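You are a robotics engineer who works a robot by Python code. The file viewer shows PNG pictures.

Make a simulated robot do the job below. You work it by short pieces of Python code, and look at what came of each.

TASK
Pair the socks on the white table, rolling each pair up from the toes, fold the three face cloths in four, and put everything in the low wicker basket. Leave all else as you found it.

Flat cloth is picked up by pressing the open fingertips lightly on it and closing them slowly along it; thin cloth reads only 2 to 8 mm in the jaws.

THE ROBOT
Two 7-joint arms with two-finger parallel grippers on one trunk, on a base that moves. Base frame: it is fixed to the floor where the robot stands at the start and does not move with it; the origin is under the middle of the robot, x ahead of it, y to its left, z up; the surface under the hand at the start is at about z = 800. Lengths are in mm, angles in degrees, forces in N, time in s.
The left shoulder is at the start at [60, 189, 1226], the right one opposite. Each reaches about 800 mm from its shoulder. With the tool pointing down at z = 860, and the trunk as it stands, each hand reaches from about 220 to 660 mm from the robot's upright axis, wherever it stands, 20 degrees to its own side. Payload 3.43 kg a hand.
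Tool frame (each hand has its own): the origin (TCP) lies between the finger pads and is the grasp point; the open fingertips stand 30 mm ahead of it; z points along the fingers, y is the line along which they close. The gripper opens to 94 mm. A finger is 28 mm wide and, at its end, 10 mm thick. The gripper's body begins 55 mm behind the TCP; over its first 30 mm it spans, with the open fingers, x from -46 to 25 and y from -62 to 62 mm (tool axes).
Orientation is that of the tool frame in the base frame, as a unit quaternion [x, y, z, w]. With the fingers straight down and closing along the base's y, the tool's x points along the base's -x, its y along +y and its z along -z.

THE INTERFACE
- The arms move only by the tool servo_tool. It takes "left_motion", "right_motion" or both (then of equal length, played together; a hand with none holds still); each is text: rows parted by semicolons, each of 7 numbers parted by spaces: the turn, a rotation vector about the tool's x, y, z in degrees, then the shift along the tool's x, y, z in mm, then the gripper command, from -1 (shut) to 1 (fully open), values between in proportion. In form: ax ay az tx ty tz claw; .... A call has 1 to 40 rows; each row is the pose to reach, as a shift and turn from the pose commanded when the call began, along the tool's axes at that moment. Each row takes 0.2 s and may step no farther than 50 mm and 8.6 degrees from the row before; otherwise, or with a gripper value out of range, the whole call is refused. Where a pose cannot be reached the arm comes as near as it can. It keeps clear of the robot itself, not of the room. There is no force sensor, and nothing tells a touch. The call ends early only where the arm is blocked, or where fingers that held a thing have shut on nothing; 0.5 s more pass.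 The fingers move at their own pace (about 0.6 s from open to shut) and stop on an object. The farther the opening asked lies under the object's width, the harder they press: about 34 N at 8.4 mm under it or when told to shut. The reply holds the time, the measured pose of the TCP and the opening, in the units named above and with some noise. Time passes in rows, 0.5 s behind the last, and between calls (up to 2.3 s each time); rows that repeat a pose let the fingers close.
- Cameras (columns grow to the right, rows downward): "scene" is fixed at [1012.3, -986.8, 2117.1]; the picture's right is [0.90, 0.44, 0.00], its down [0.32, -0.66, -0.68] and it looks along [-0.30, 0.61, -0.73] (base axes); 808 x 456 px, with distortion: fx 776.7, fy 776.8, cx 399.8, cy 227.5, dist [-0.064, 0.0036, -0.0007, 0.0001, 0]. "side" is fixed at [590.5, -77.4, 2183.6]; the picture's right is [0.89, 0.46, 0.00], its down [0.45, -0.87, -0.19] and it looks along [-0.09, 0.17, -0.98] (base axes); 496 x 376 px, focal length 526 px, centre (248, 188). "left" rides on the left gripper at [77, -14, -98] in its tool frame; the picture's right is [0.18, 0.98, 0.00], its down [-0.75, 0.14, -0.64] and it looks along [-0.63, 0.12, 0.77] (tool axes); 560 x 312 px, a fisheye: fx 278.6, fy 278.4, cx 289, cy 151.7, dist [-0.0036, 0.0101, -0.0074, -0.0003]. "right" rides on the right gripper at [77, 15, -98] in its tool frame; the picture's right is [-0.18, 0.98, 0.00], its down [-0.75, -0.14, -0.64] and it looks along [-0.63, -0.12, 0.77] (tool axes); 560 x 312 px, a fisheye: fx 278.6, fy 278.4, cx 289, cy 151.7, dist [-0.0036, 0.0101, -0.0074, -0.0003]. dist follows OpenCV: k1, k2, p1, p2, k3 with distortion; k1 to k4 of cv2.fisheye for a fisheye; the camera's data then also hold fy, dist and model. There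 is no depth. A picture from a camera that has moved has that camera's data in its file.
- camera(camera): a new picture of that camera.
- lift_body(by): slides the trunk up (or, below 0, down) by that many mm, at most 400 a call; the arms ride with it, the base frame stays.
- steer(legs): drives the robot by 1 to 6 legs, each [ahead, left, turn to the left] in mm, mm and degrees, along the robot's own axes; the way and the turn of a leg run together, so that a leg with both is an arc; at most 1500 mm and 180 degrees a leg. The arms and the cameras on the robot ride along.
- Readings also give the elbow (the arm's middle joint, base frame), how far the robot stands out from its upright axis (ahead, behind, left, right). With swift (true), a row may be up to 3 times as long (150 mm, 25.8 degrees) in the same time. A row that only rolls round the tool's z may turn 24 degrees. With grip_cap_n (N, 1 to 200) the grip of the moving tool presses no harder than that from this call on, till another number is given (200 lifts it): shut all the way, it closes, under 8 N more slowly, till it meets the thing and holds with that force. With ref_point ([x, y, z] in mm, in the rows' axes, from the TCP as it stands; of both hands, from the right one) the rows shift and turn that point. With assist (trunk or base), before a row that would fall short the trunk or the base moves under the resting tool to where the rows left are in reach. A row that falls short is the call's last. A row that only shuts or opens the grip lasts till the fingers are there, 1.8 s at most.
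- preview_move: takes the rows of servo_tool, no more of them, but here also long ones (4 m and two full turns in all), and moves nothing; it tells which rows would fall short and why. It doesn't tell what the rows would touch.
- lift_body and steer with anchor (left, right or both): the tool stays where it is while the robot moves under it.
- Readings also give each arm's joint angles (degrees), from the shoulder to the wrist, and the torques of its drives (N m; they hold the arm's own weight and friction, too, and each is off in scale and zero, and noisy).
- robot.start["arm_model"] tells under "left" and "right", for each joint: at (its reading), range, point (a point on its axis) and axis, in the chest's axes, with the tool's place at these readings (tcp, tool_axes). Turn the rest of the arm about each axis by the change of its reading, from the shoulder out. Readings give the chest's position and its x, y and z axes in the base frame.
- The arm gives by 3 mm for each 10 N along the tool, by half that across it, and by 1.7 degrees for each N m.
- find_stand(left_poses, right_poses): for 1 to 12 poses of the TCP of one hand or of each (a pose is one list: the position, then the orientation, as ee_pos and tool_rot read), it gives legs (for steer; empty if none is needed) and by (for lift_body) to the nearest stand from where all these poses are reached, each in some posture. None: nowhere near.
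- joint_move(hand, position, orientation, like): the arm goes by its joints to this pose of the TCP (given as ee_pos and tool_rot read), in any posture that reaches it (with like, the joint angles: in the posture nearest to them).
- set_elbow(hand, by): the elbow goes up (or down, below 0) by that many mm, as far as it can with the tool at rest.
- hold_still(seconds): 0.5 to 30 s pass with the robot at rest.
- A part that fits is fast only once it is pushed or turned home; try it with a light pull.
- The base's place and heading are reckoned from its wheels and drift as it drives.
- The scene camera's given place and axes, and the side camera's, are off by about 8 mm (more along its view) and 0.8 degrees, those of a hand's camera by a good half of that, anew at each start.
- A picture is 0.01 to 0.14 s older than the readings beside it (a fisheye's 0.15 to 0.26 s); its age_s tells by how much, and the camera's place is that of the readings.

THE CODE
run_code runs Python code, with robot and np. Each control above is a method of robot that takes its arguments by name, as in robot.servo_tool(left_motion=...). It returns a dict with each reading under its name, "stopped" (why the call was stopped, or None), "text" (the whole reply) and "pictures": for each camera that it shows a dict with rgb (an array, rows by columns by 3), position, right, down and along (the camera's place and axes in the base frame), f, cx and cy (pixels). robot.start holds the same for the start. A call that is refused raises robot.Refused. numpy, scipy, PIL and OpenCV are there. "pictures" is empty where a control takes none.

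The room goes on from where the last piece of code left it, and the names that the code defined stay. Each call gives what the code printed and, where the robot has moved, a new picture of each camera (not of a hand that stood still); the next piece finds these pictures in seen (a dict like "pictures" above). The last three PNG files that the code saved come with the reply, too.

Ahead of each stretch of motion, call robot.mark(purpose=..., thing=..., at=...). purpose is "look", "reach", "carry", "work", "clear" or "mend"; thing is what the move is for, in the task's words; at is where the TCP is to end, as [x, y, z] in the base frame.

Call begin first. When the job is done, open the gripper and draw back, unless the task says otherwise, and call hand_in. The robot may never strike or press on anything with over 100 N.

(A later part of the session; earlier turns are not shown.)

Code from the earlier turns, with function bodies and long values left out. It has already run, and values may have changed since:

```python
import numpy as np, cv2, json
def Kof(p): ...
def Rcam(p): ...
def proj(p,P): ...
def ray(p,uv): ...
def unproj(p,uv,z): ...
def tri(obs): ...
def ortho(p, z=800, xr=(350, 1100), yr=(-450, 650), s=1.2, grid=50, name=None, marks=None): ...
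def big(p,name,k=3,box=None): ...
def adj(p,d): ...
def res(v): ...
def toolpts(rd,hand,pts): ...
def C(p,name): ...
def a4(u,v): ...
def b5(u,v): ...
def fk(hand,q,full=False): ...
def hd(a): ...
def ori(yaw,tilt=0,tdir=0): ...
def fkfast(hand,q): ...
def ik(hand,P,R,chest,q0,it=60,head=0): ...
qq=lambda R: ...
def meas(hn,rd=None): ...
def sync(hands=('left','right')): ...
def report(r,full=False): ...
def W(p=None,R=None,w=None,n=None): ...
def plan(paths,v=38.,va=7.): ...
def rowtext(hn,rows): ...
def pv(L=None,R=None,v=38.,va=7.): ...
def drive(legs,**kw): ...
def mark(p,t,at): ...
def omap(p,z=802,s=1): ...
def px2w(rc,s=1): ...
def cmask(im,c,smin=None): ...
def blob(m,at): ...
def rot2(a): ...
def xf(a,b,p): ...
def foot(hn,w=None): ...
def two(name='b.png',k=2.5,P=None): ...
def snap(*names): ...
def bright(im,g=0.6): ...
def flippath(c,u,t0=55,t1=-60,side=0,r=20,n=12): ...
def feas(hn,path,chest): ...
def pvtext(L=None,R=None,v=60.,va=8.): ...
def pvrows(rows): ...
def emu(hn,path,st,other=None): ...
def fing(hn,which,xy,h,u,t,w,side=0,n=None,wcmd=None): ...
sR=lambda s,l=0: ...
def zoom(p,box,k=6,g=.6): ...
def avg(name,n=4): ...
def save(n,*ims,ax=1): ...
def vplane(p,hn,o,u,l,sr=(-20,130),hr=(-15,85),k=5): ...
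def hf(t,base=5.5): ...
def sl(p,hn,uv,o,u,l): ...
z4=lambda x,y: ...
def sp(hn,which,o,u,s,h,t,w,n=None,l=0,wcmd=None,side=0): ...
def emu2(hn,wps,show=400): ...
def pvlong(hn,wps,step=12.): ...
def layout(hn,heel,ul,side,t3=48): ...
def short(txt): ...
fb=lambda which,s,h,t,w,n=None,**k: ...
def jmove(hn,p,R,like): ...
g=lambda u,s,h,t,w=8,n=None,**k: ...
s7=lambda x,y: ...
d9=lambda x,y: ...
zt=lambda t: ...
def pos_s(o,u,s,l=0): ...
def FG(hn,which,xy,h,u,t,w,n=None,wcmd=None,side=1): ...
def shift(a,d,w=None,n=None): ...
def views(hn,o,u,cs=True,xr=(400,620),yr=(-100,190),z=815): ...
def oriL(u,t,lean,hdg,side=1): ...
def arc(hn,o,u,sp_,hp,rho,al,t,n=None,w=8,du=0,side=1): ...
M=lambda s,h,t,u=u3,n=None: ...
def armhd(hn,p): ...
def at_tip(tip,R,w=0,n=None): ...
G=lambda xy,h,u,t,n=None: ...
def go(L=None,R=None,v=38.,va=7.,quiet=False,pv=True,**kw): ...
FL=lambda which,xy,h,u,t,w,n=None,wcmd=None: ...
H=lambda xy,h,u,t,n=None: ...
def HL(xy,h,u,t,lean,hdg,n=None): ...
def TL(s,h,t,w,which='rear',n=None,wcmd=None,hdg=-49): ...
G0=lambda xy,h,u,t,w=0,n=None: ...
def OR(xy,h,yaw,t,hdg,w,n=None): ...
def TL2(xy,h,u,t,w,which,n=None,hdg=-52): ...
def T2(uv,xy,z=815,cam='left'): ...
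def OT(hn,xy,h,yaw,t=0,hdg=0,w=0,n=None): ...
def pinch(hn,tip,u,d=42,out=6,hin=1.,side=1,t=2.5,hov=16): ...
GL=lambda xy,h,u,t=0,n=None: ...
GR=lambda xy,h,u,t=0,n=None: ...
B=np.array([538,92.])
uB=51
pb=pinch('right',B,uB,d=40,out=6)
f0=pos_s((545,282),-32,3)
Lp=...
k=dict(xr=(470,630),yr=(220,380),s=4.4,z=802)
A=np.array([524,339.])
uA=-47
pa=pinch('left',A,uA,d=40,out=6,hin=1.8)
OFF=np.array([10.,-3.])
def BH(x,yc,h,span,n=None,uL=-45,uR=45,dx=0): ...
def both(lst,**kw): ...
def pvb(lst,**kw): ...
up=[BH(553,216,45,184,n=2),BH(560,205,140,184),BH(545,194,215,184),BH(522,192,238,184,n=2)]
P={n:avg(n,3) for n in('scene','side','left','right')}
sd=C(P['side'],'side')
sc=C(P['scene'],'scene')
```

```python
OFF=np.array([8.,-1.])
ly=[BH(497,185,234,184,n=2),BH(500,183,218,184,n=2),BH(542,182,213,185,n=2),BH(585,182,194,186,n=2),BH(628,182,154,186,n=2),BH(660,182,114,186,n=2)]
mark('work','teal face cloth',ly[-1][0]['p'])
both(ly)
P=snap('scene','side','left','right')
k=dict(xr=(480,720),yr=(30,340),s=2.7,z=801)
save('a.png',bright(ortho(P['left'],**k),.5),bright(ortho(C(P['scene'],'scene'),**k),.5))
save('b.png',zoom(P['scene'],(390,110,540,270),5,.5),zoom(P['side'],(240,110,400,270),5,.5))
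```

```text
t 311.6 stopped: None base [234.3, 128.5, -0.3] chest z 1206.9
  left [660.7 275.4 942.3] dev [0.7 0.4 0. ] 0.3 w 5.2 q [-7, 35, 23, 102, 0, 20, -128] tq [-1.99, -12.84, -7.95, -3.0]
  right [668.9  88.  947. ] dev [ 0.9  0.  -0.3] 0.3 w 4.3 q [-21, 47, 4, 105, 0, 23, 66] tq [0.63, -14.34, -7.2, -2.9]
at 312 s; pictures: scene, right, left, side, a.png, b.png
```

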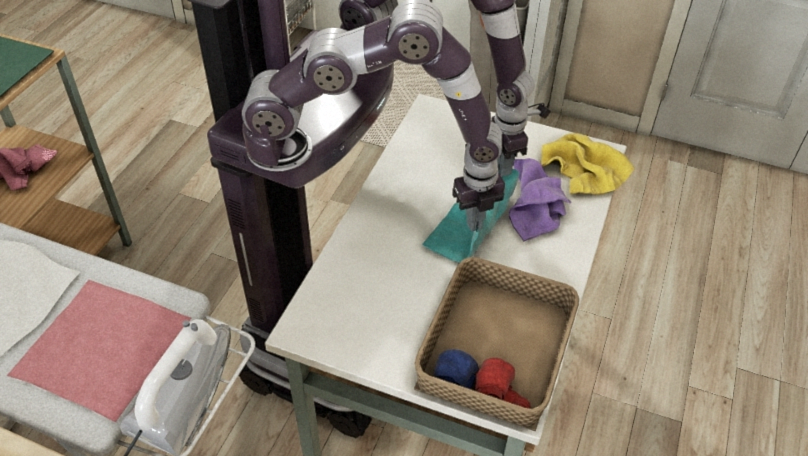

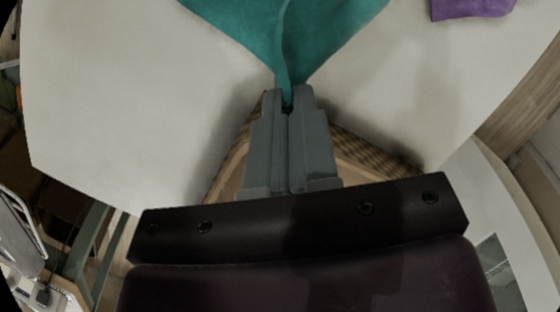

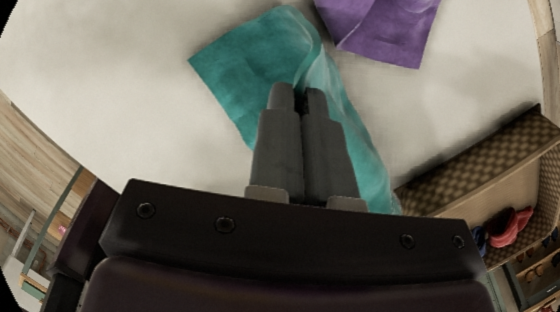

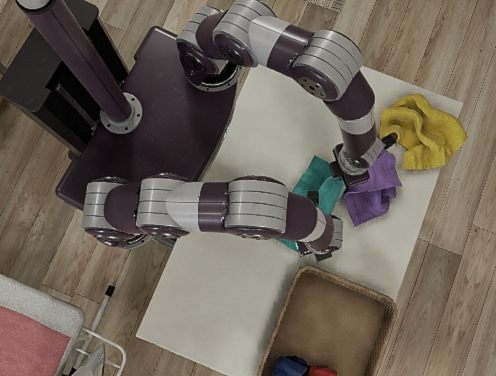

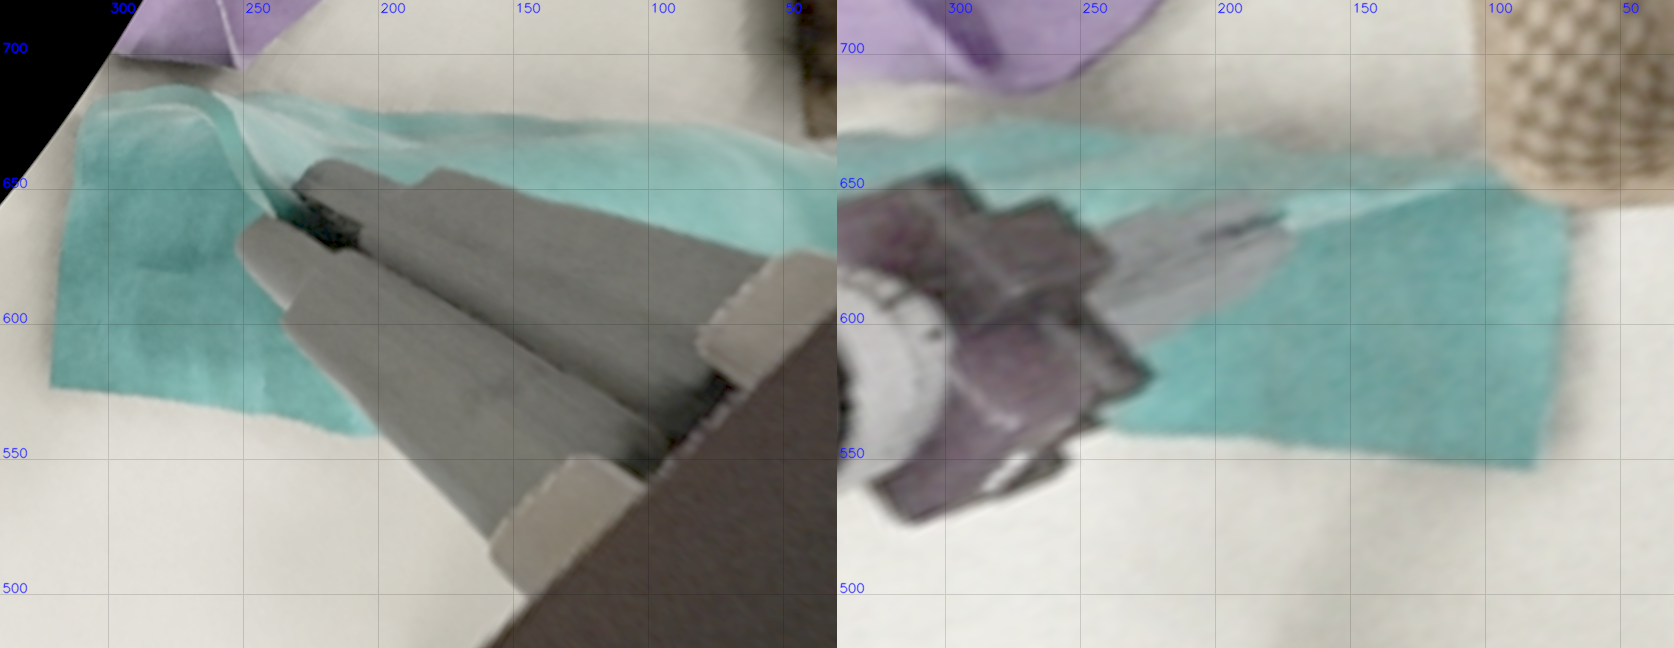

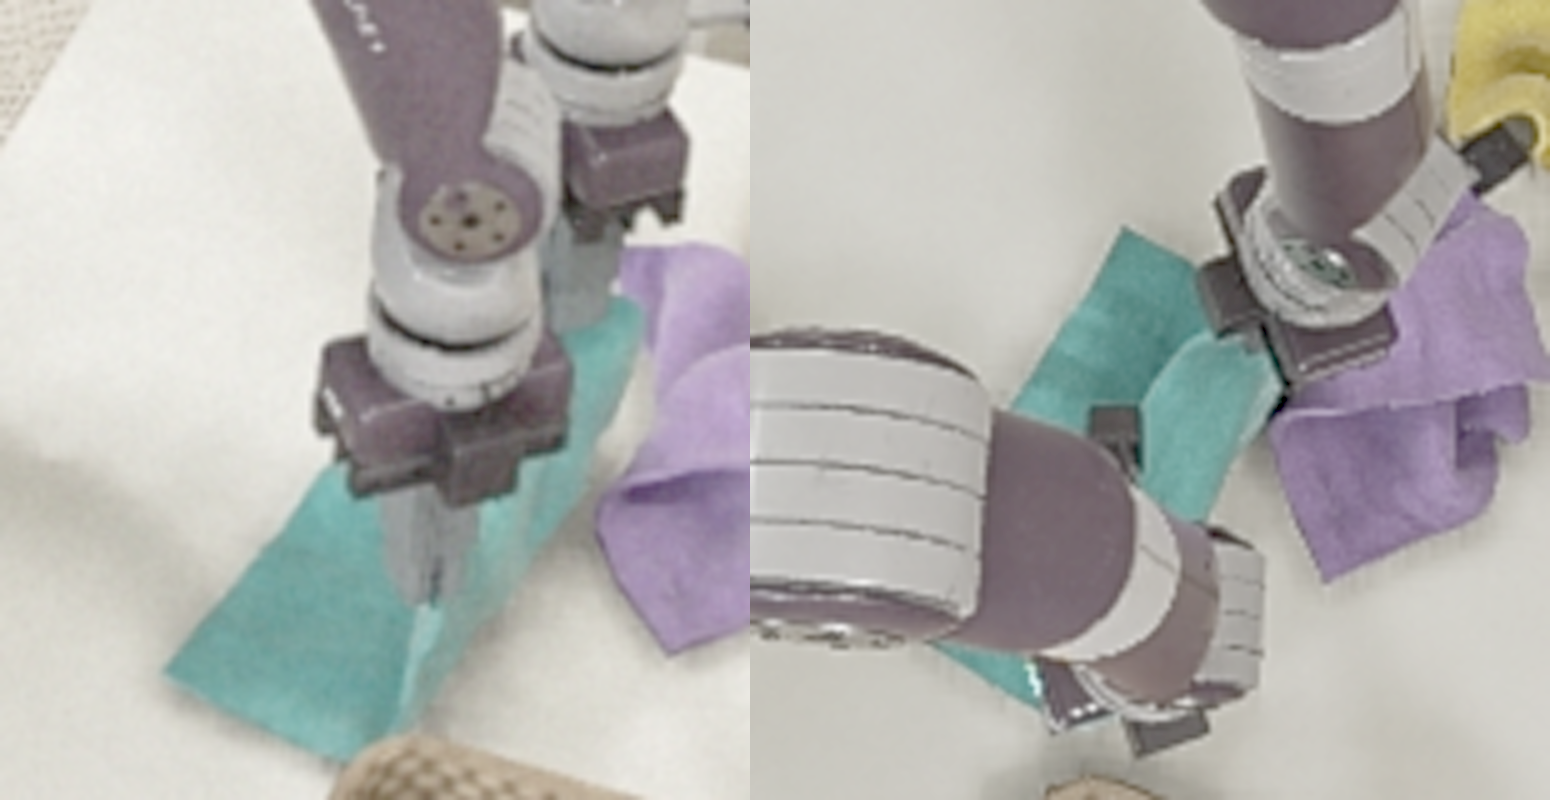

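```python
def B2(l,r,h,a,n=None): return GL(l,h,-45+a,n=n),GR(np.array(r)+OFF,h,45+a,n=n)
ret=[B2((645,281),(632,97),100,-3,n=2),B2((622,286),(603,103),62,-6,n=2),B2((605,289),(582,106),26,-7,n=2)]
mark('work','teal face cloth',ret[-1][0]['p'])
both(ret)
P=snap('scene','side','left','right')
k=dict(xr=(500,730),yr=(40,350),s=2.7,z=803)
save('a.png',bright(ortho(P['left'],marks=foot('left'),**k),.5),bright(ortho(P['right'],marks=foot('right'),**{**k,'z':807}),.5))
save('b.png',zoom(P['scene'],(400,130,540,275),5.5,.5),zoom(P['left'],(170,0,450,170),3.4,.5))
```

```text
t 313.4 stopped: None base [234.3, 128.5, -0.3] chest z 1206.6
  left [605.6 288.9 854. ] dev [ 0.6 -0.1 -0.3] 0.4 w 5.2 q [-6, 41, 36, 101, 2, 2, -138] tq [-1.72, -12.45, -6.28, -0.3]
  right [591.3 105.1 859.1] dev [ 1.3  0.1 -0.2] 0.2 w 4.3 q [-29, 54, 11, 111, -2, 4, 82] tq [0.02, -13.27, -5.77, -1.63]
at 313 s; pictures: scene, right, left, side, a.png, b.png
```

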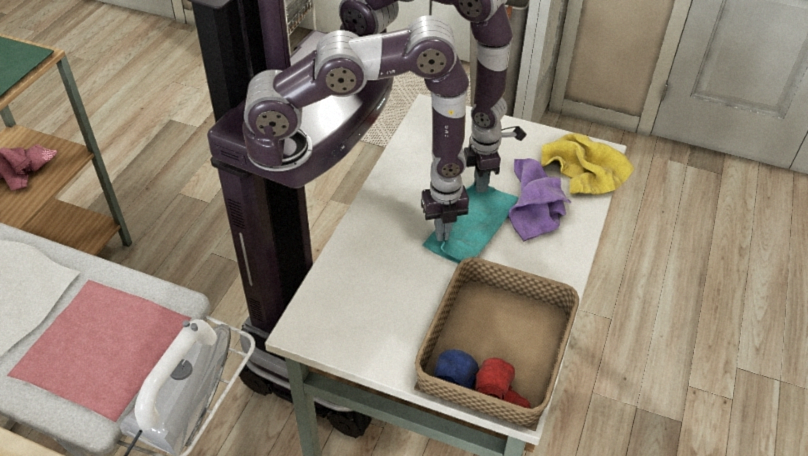

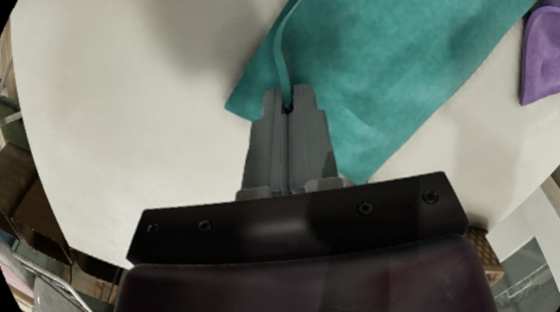

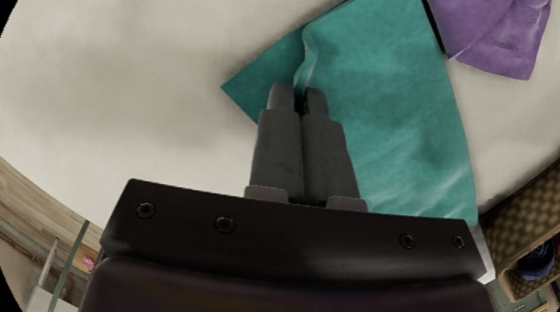

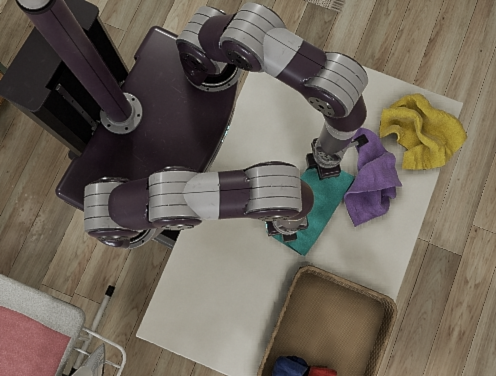

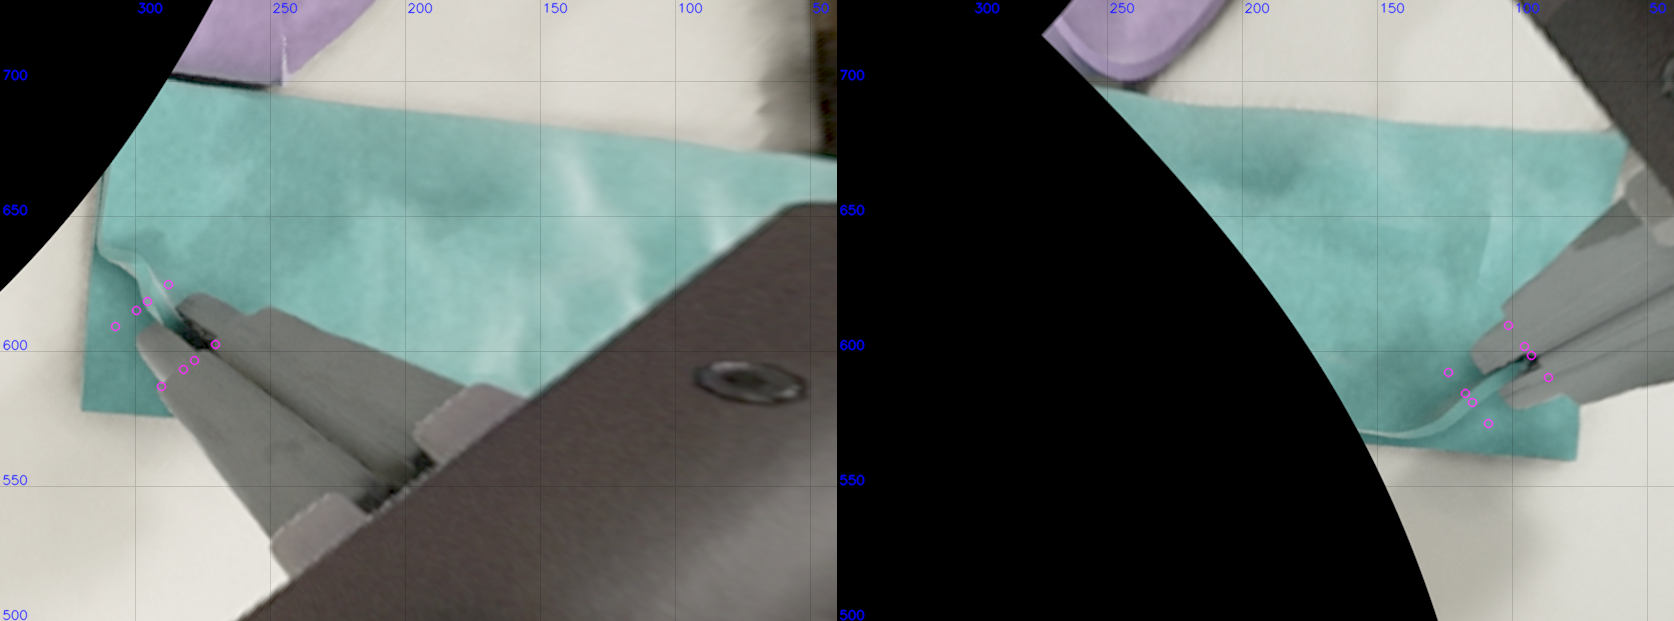

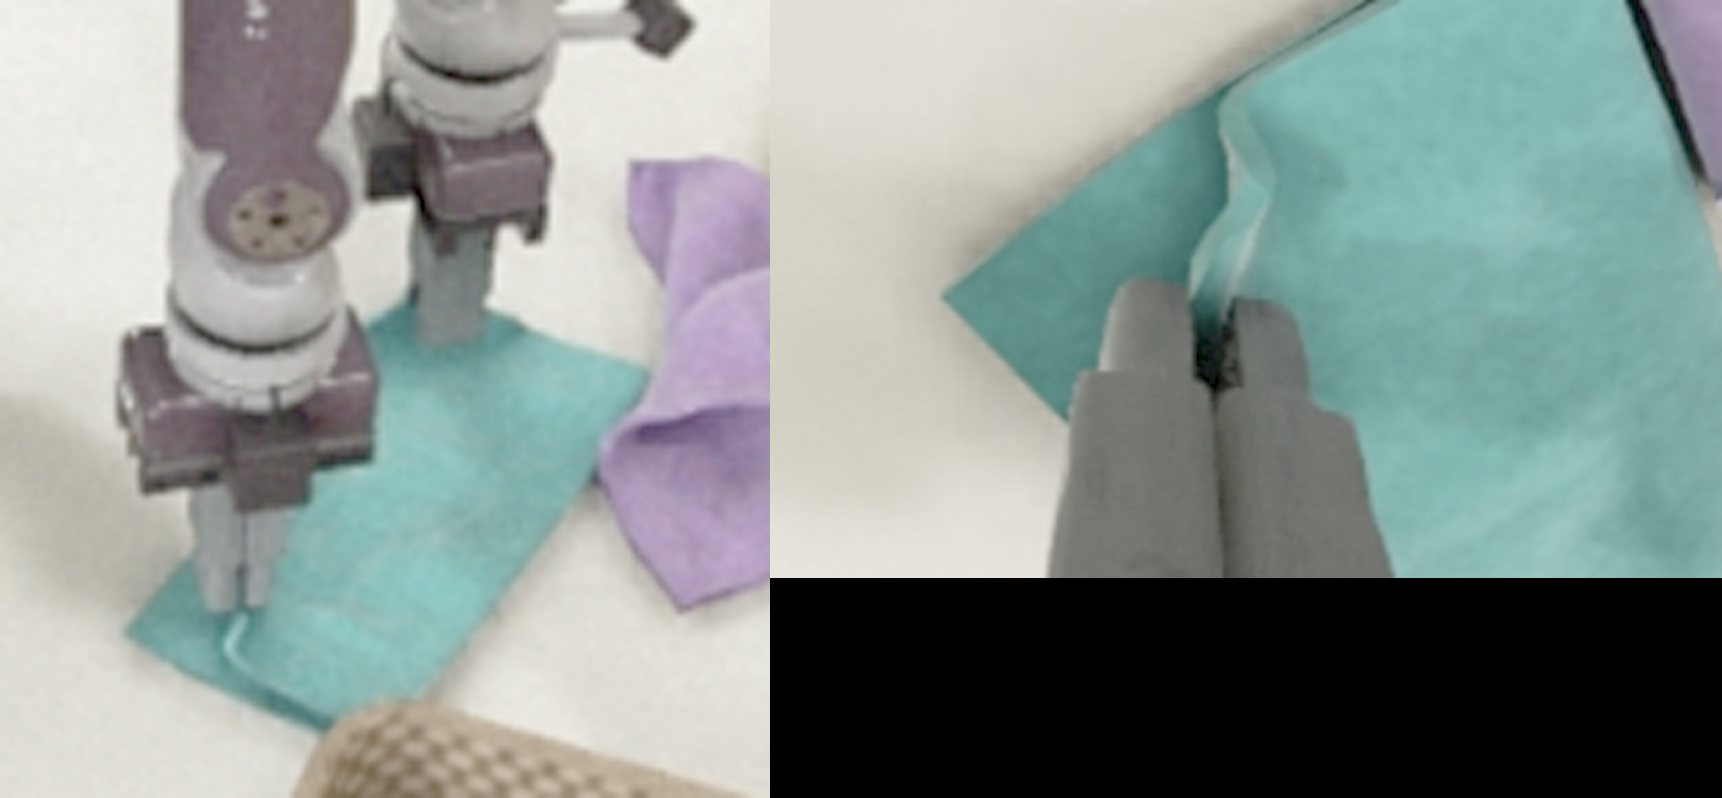

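```python
def release(hn,xy,u,h=13,w=52,up=50):
    f=pos_s(xy,u,2.5)
    return [FG(hn,'mid',xy,h,u,0,5,n=2,wcmd=0),FG(hn,'front',f,h,u,0,w,n=3),FG(hn,'front',f,up,u,0,w+2,n=2)]
Lp=release('left',(601.5,289.5),-52); Rp=release('right',(589,101),38)
mark('clear','teal face cloth',Lp[-1]['p'])
Lp+=[OT('left',(590,360),95,-120,w=54),OT('left',(590,410),100,-100,w=54)]
Rp+=[OT('right',(612,150),62,-30,w=58),OT('right',(638,190),48,-7,w=58)]
go(L=Lp,R=Rp)
P=snap('scene','side','left','right')
k=dict(xr=(500,730),yr=(40,350),s=2.7,z=805)
save('a.png',bright(ortho(C(P['scene'],'scene'),**k),.5),bright(ortho(P['right'],marks=foot('right'),**{**k,'z':810}),.5))
save('b.png',zoom(P['scene'],(400,130,540,275),5.5,.5),bright(ortho(P['left'],**k),.5))
```

```text
t 317.5 stopped: None base [234.3, 128.5, -0.3] chest z 1209.7
  left [590.5 410.7 927.3] dev [ 0.5  0.7 -1. ] 0.3 w 52.5 q [17, 30, 31, 111, 1, 8, -118] tq [-1.16, -11.81, -6.32, -1.72]
  right [638.9 189.8 880.7] dev [ 0.9 -0.2 -0.6] 0.5 w 58.6 q [-36, 58, 7, 93, -1, 21, 44] tq [0.7, -14.87, -7.16, -2.69]
at 318 s; pictures: scene, right, left, side, a.png, b.png
```

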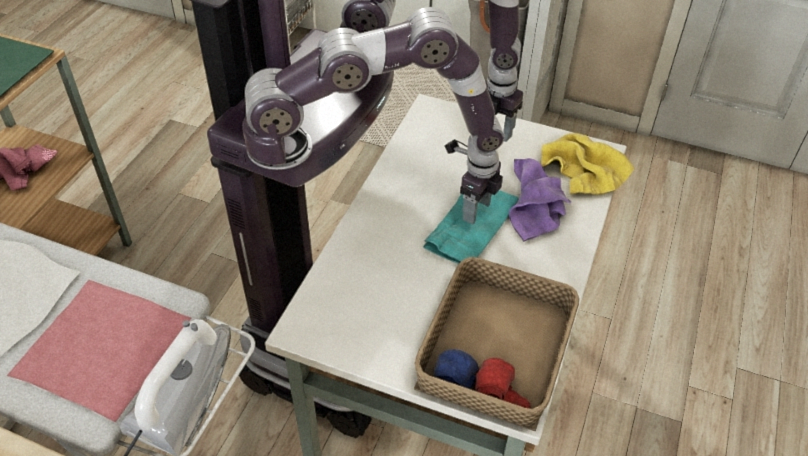

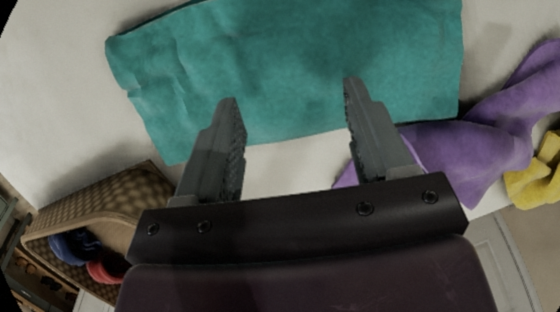

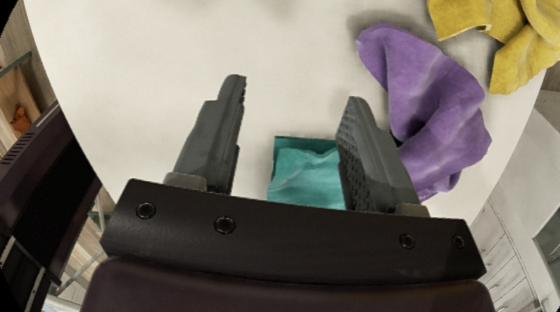

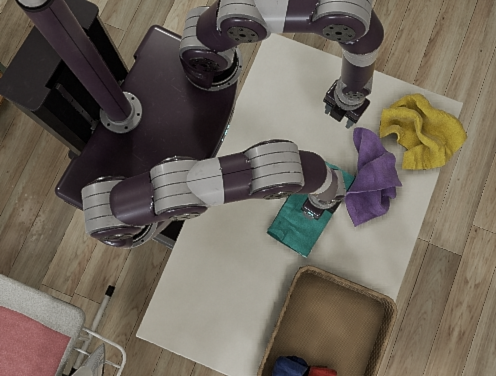

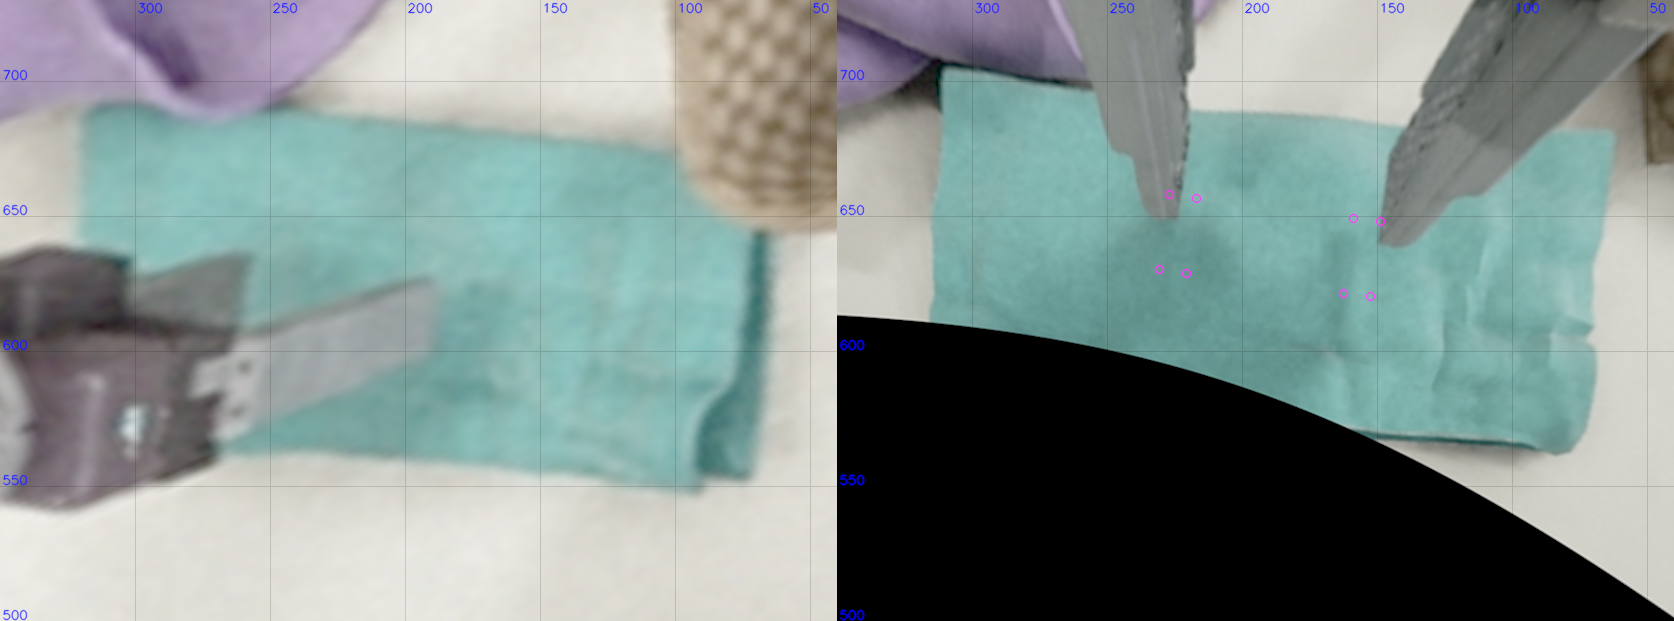

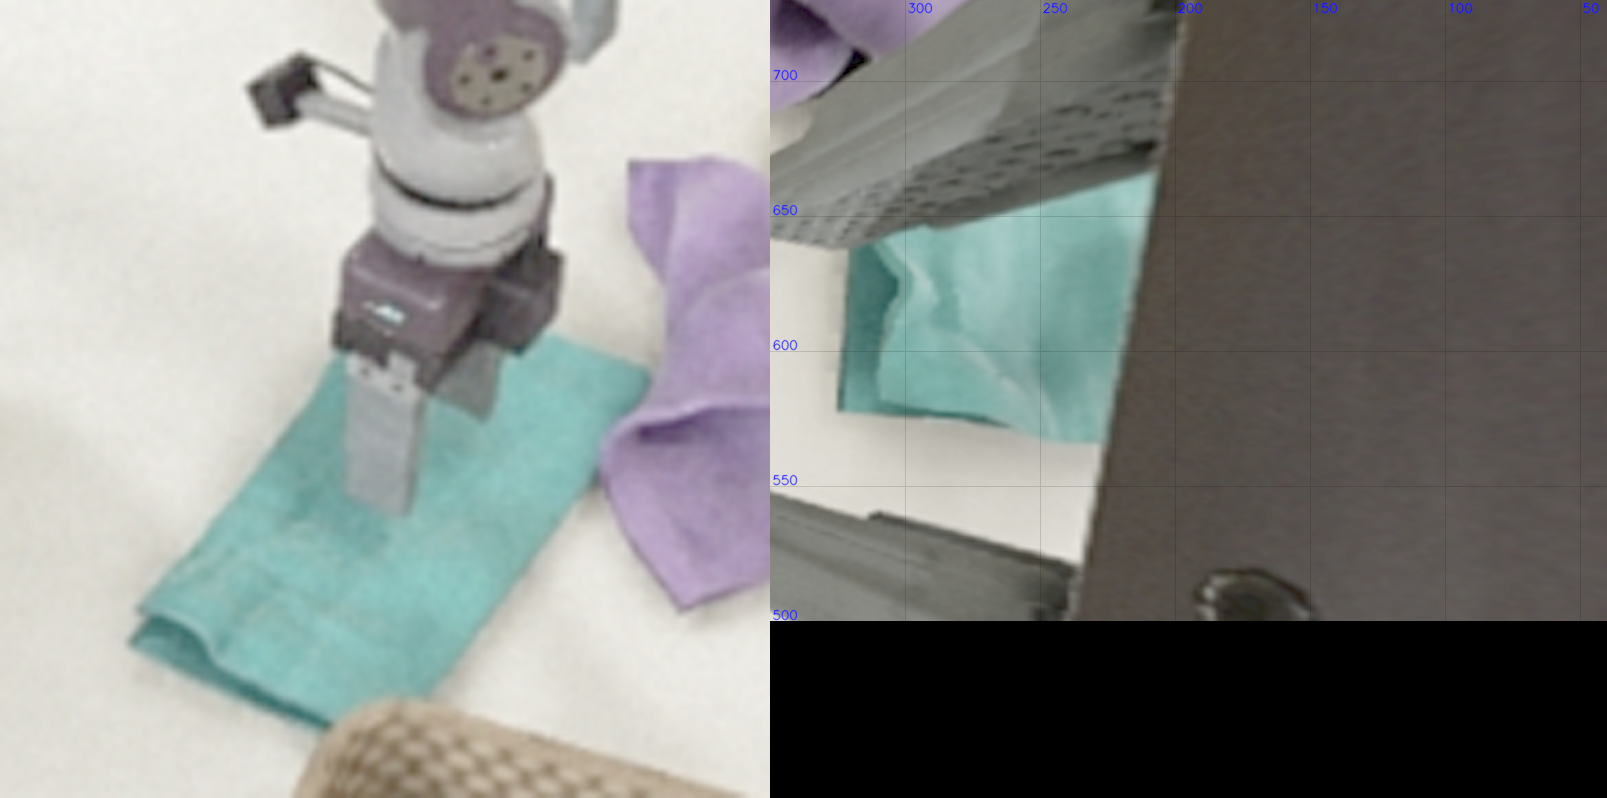

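```python
def midpinch(c,yaw,h=3.,w=60):
    return [OR(c,18,yaw,0,0,w,n=2),OR(c,h,yaw,0,0,w,n=3),OR(c,h,yaw,0,0,w*.65,n=2),OR(c,h,yaw,0,0,w*.25,n=3),OR(c,h,yaw,0,0,0,n=2),OR(c,h,yaw,0,0,0,n=1)]
c=np.array([639.,190.5])
mp=midpinch(c,-5.5)
mark('work','teal face cloth',mp[-1]['p'])
go(R=mp+[OR(c,22,-5.5,0,0,0,n=2)],grip_cap_n=15)
P=snap('scene','side','left','right')
save('a.png',zoom(P['scene'],(400,130,540,275),5.5,.5),zoom(P['right'],(130,0,470,190),3,.5))
```

```text
t 323.2 stopped: None base [234.3, 128.5, -0.3] chest z 1209.7
  left [590.3 410.7 927.6] dev [ 0.3  0.7 -0.7] 0.3 w 52.5 q [17, 29, 31, 111, 1, 8, -118] tq [-1.37, -11.72, -6.52, -1.86]
  right [640.1 190.5 855.2] dev [ 1.1  0.  -0.1] 0.3 w 9.9 q [-36, 62, 8, 90, 0, 20, 40] tq [0.77, -14.39, -7.88, -2.89]
at 323 s; pictures: scene, right, side, a.png
```

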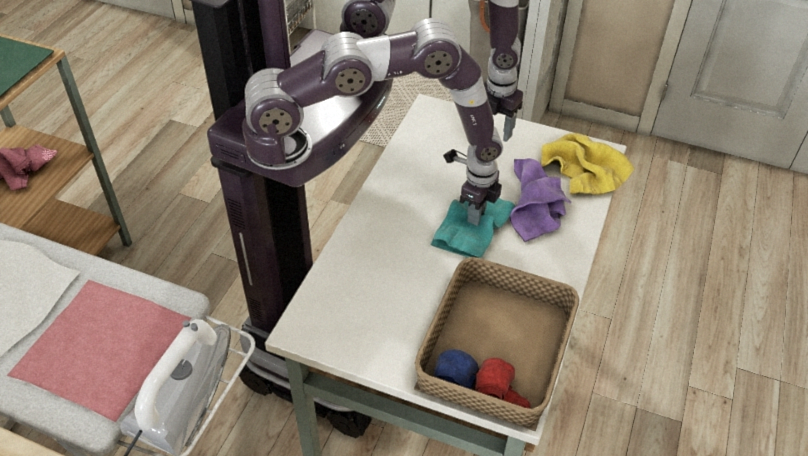

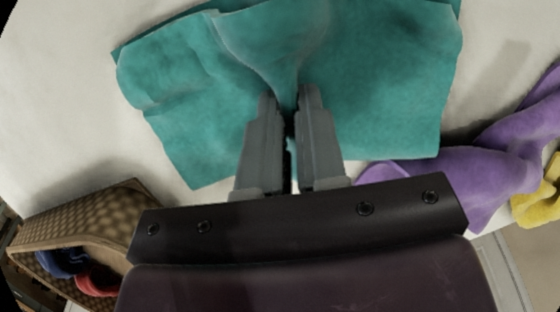

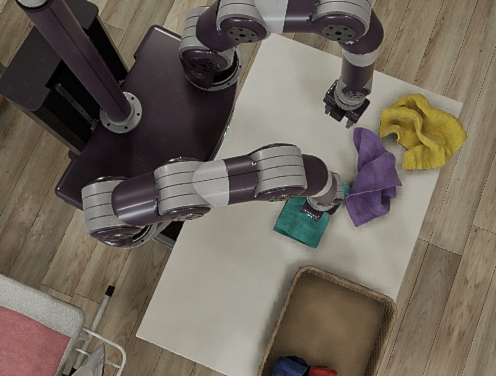

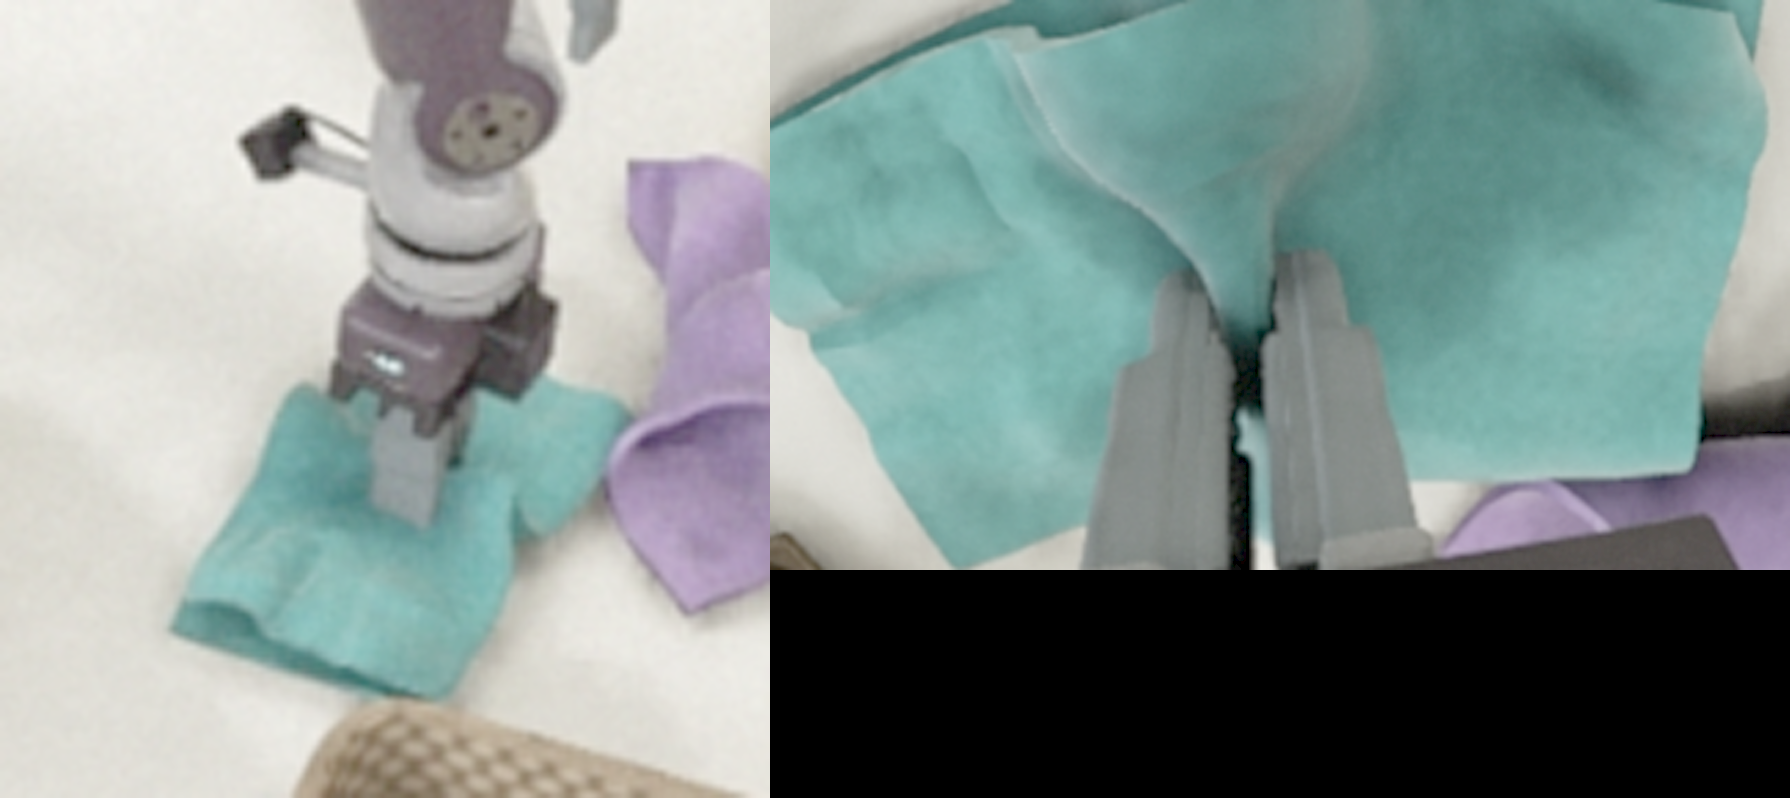

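```python
cy=[OR((639,188),80,-8,0,0,0,n=2),OR((650,160),135,-25,3,30,0),OR((690,85),178,-55,8,18,0)]
mark('carry','teal face cloth',[800,-50,850])
go(R=cy)
P=snap('scene','side','left','right')
save('a.png',zoom(P['scene'],(420,130,560,290),5.2,.5),zoom(P['right'],(130,0,470,190),3,.5))
save('b.png',zoom(P['left'],(200,100,460,240),4,.5),zoom(P['side'],(260,190,400,330),5.5,.5))
```

```text
t 325.7 stopped: None base [234.3, 128.5, -0.3] chest z 1209.7
  left [590.5 410.6 927.4] dev [ 0.5  0.6 -0.9] 0.3 w 52.5 q [17, 30, 31, 111, 1, 8, -118] tq [-1.56, -11.8, -6.6, -1.7]
  right [ 686.4   83.2 1011.4] dev [ 0.4 -0.5  0.4] 0.2 w 9.6 q [-20, 35, 8, 108, -1, 21, 75] tq [0.37, -12.37, -7.53, -3.86]
at 326 s; pictures: scene, right, side, a.png, b.png
```

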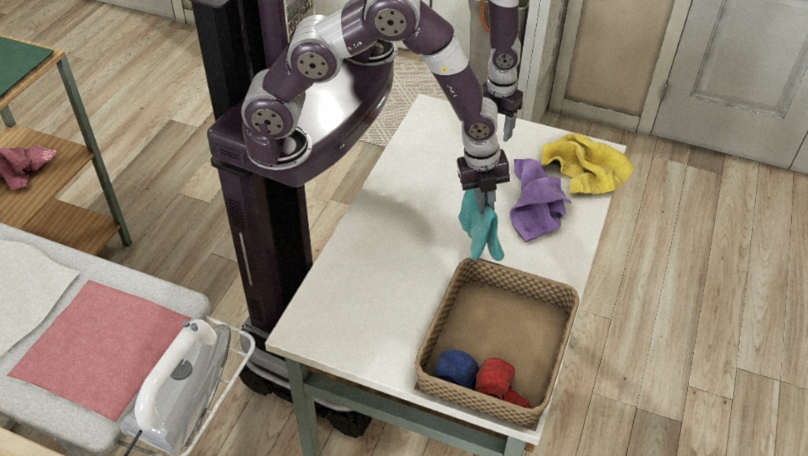

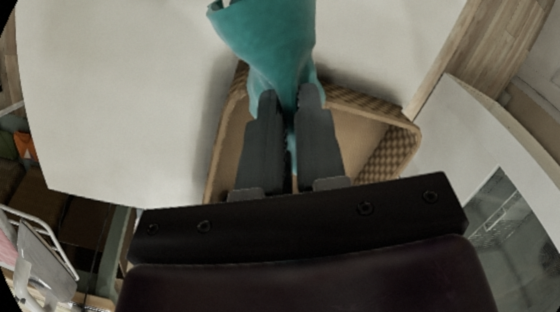

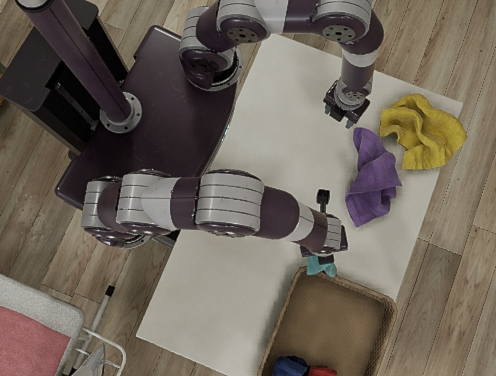

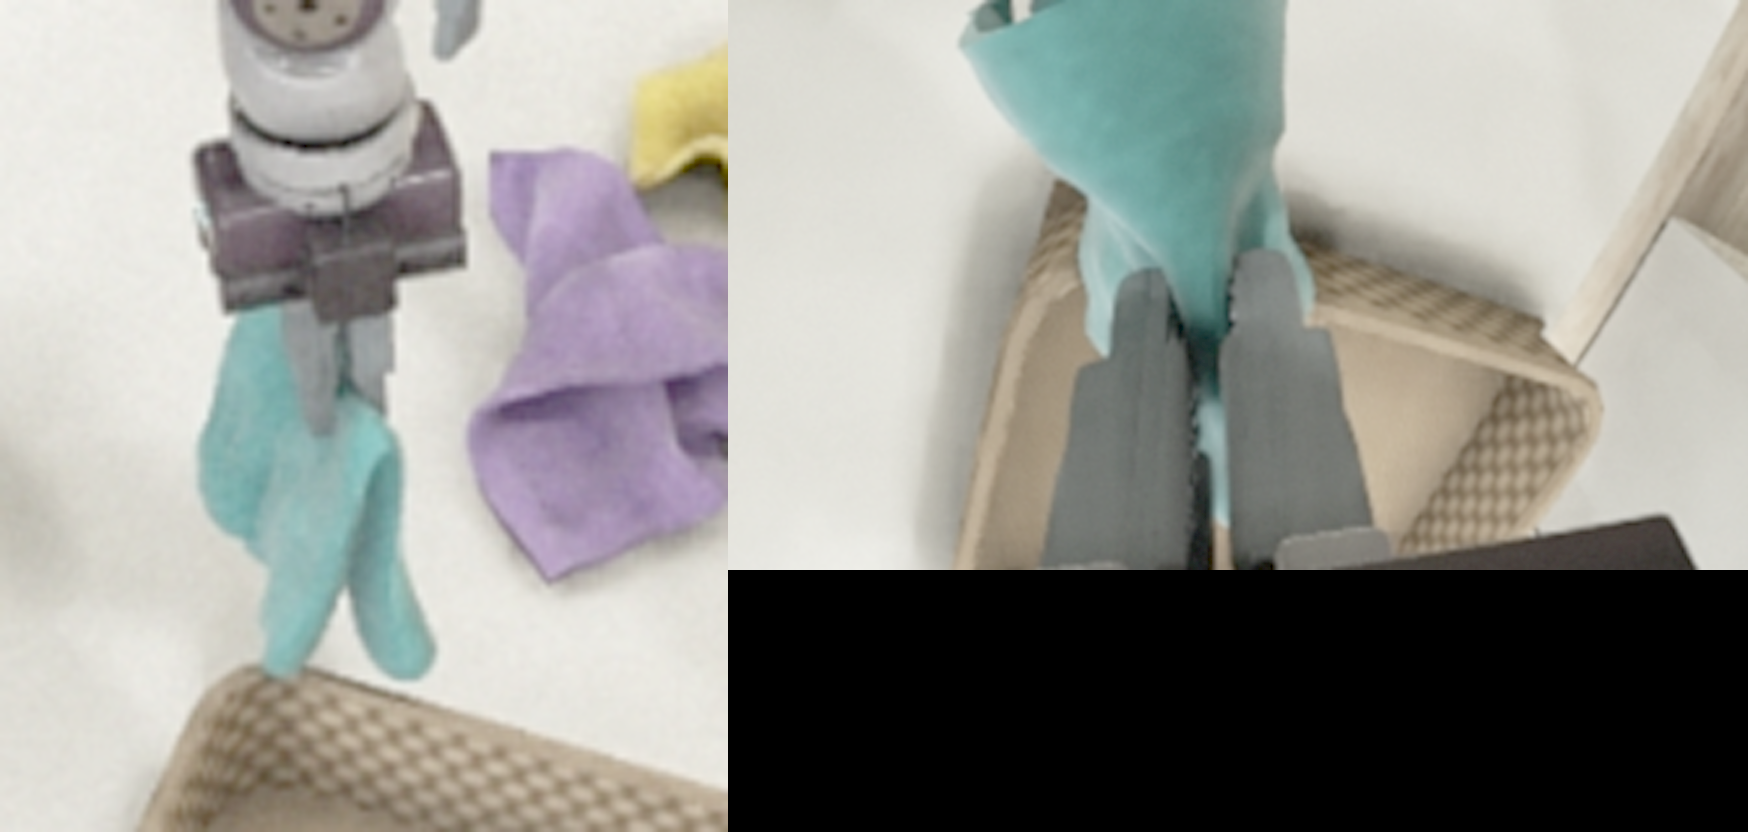

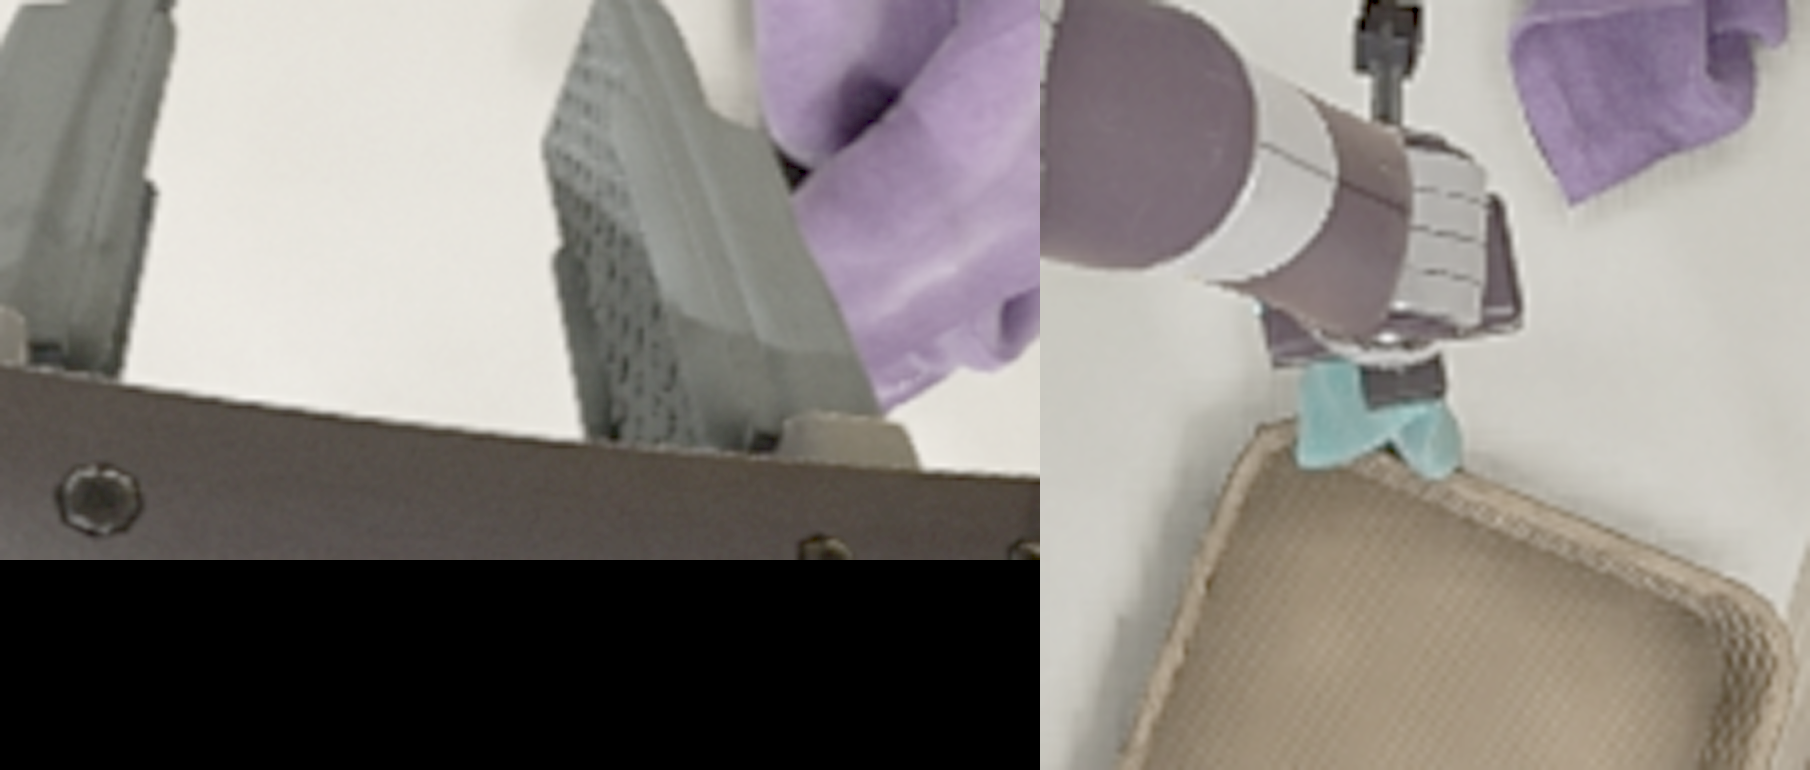

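```python
def basket_lay(x_end,y,hf,yaw=-86,x0=858):
    cy=[OR((775,y+55),180,yaw+10,16,8,0),OR((x0-4,y+6),150+hf*.5,yaw,27,3,0),OR((x0,y+6),hf+104,yaw,28,3,0,n=2),OR((x0-24,y+4),hf+84,yaw,28,3,0,n=2),OR((x0-54,y+2),hf+58,yaw,26,3,0,n=2)]
    ly=[OR((x_end+16,y+1),hf+32,yaw,22,3,0,n=2),OR((x_end,y),hf+14,yaw,16,3,0,n=2)]
    return cy,ly
cy,ly=basket_lay(765,-62,6)
print(pvtext(R=cy+ly,v=38,va=7))
go(R=cy)
P=snap('scene','side','right')
save('a.png',zoom(P['scene'],(440,240,580,380),5.5,.5),zoom(P['right'],(150,0,490,190),3,.45))
```

```text
(17 rows) every row is in reach
t 329.5 stopped: None base [234.3, 128.5, -0.3] chest z 1209.7
  left [590.5 409.9 927.9] dev [ 0.5 -0.1 -0.4] 0.3 w 52.5 q [17, 30, 31, 111, 1, 8, -118] tq [-1.22, -12.61, -6.39, -1.28]
  right [791.5 -61.  894. ] dev [ 0.6 -0.3 -0.3] 0.4 w 8.7 q [1, 34, 58, 59, 36, 3, 49] tq [0.09, -13.47, -8.78, -3.94]
at 330 s; pictures: scene, right, side, a.png
```

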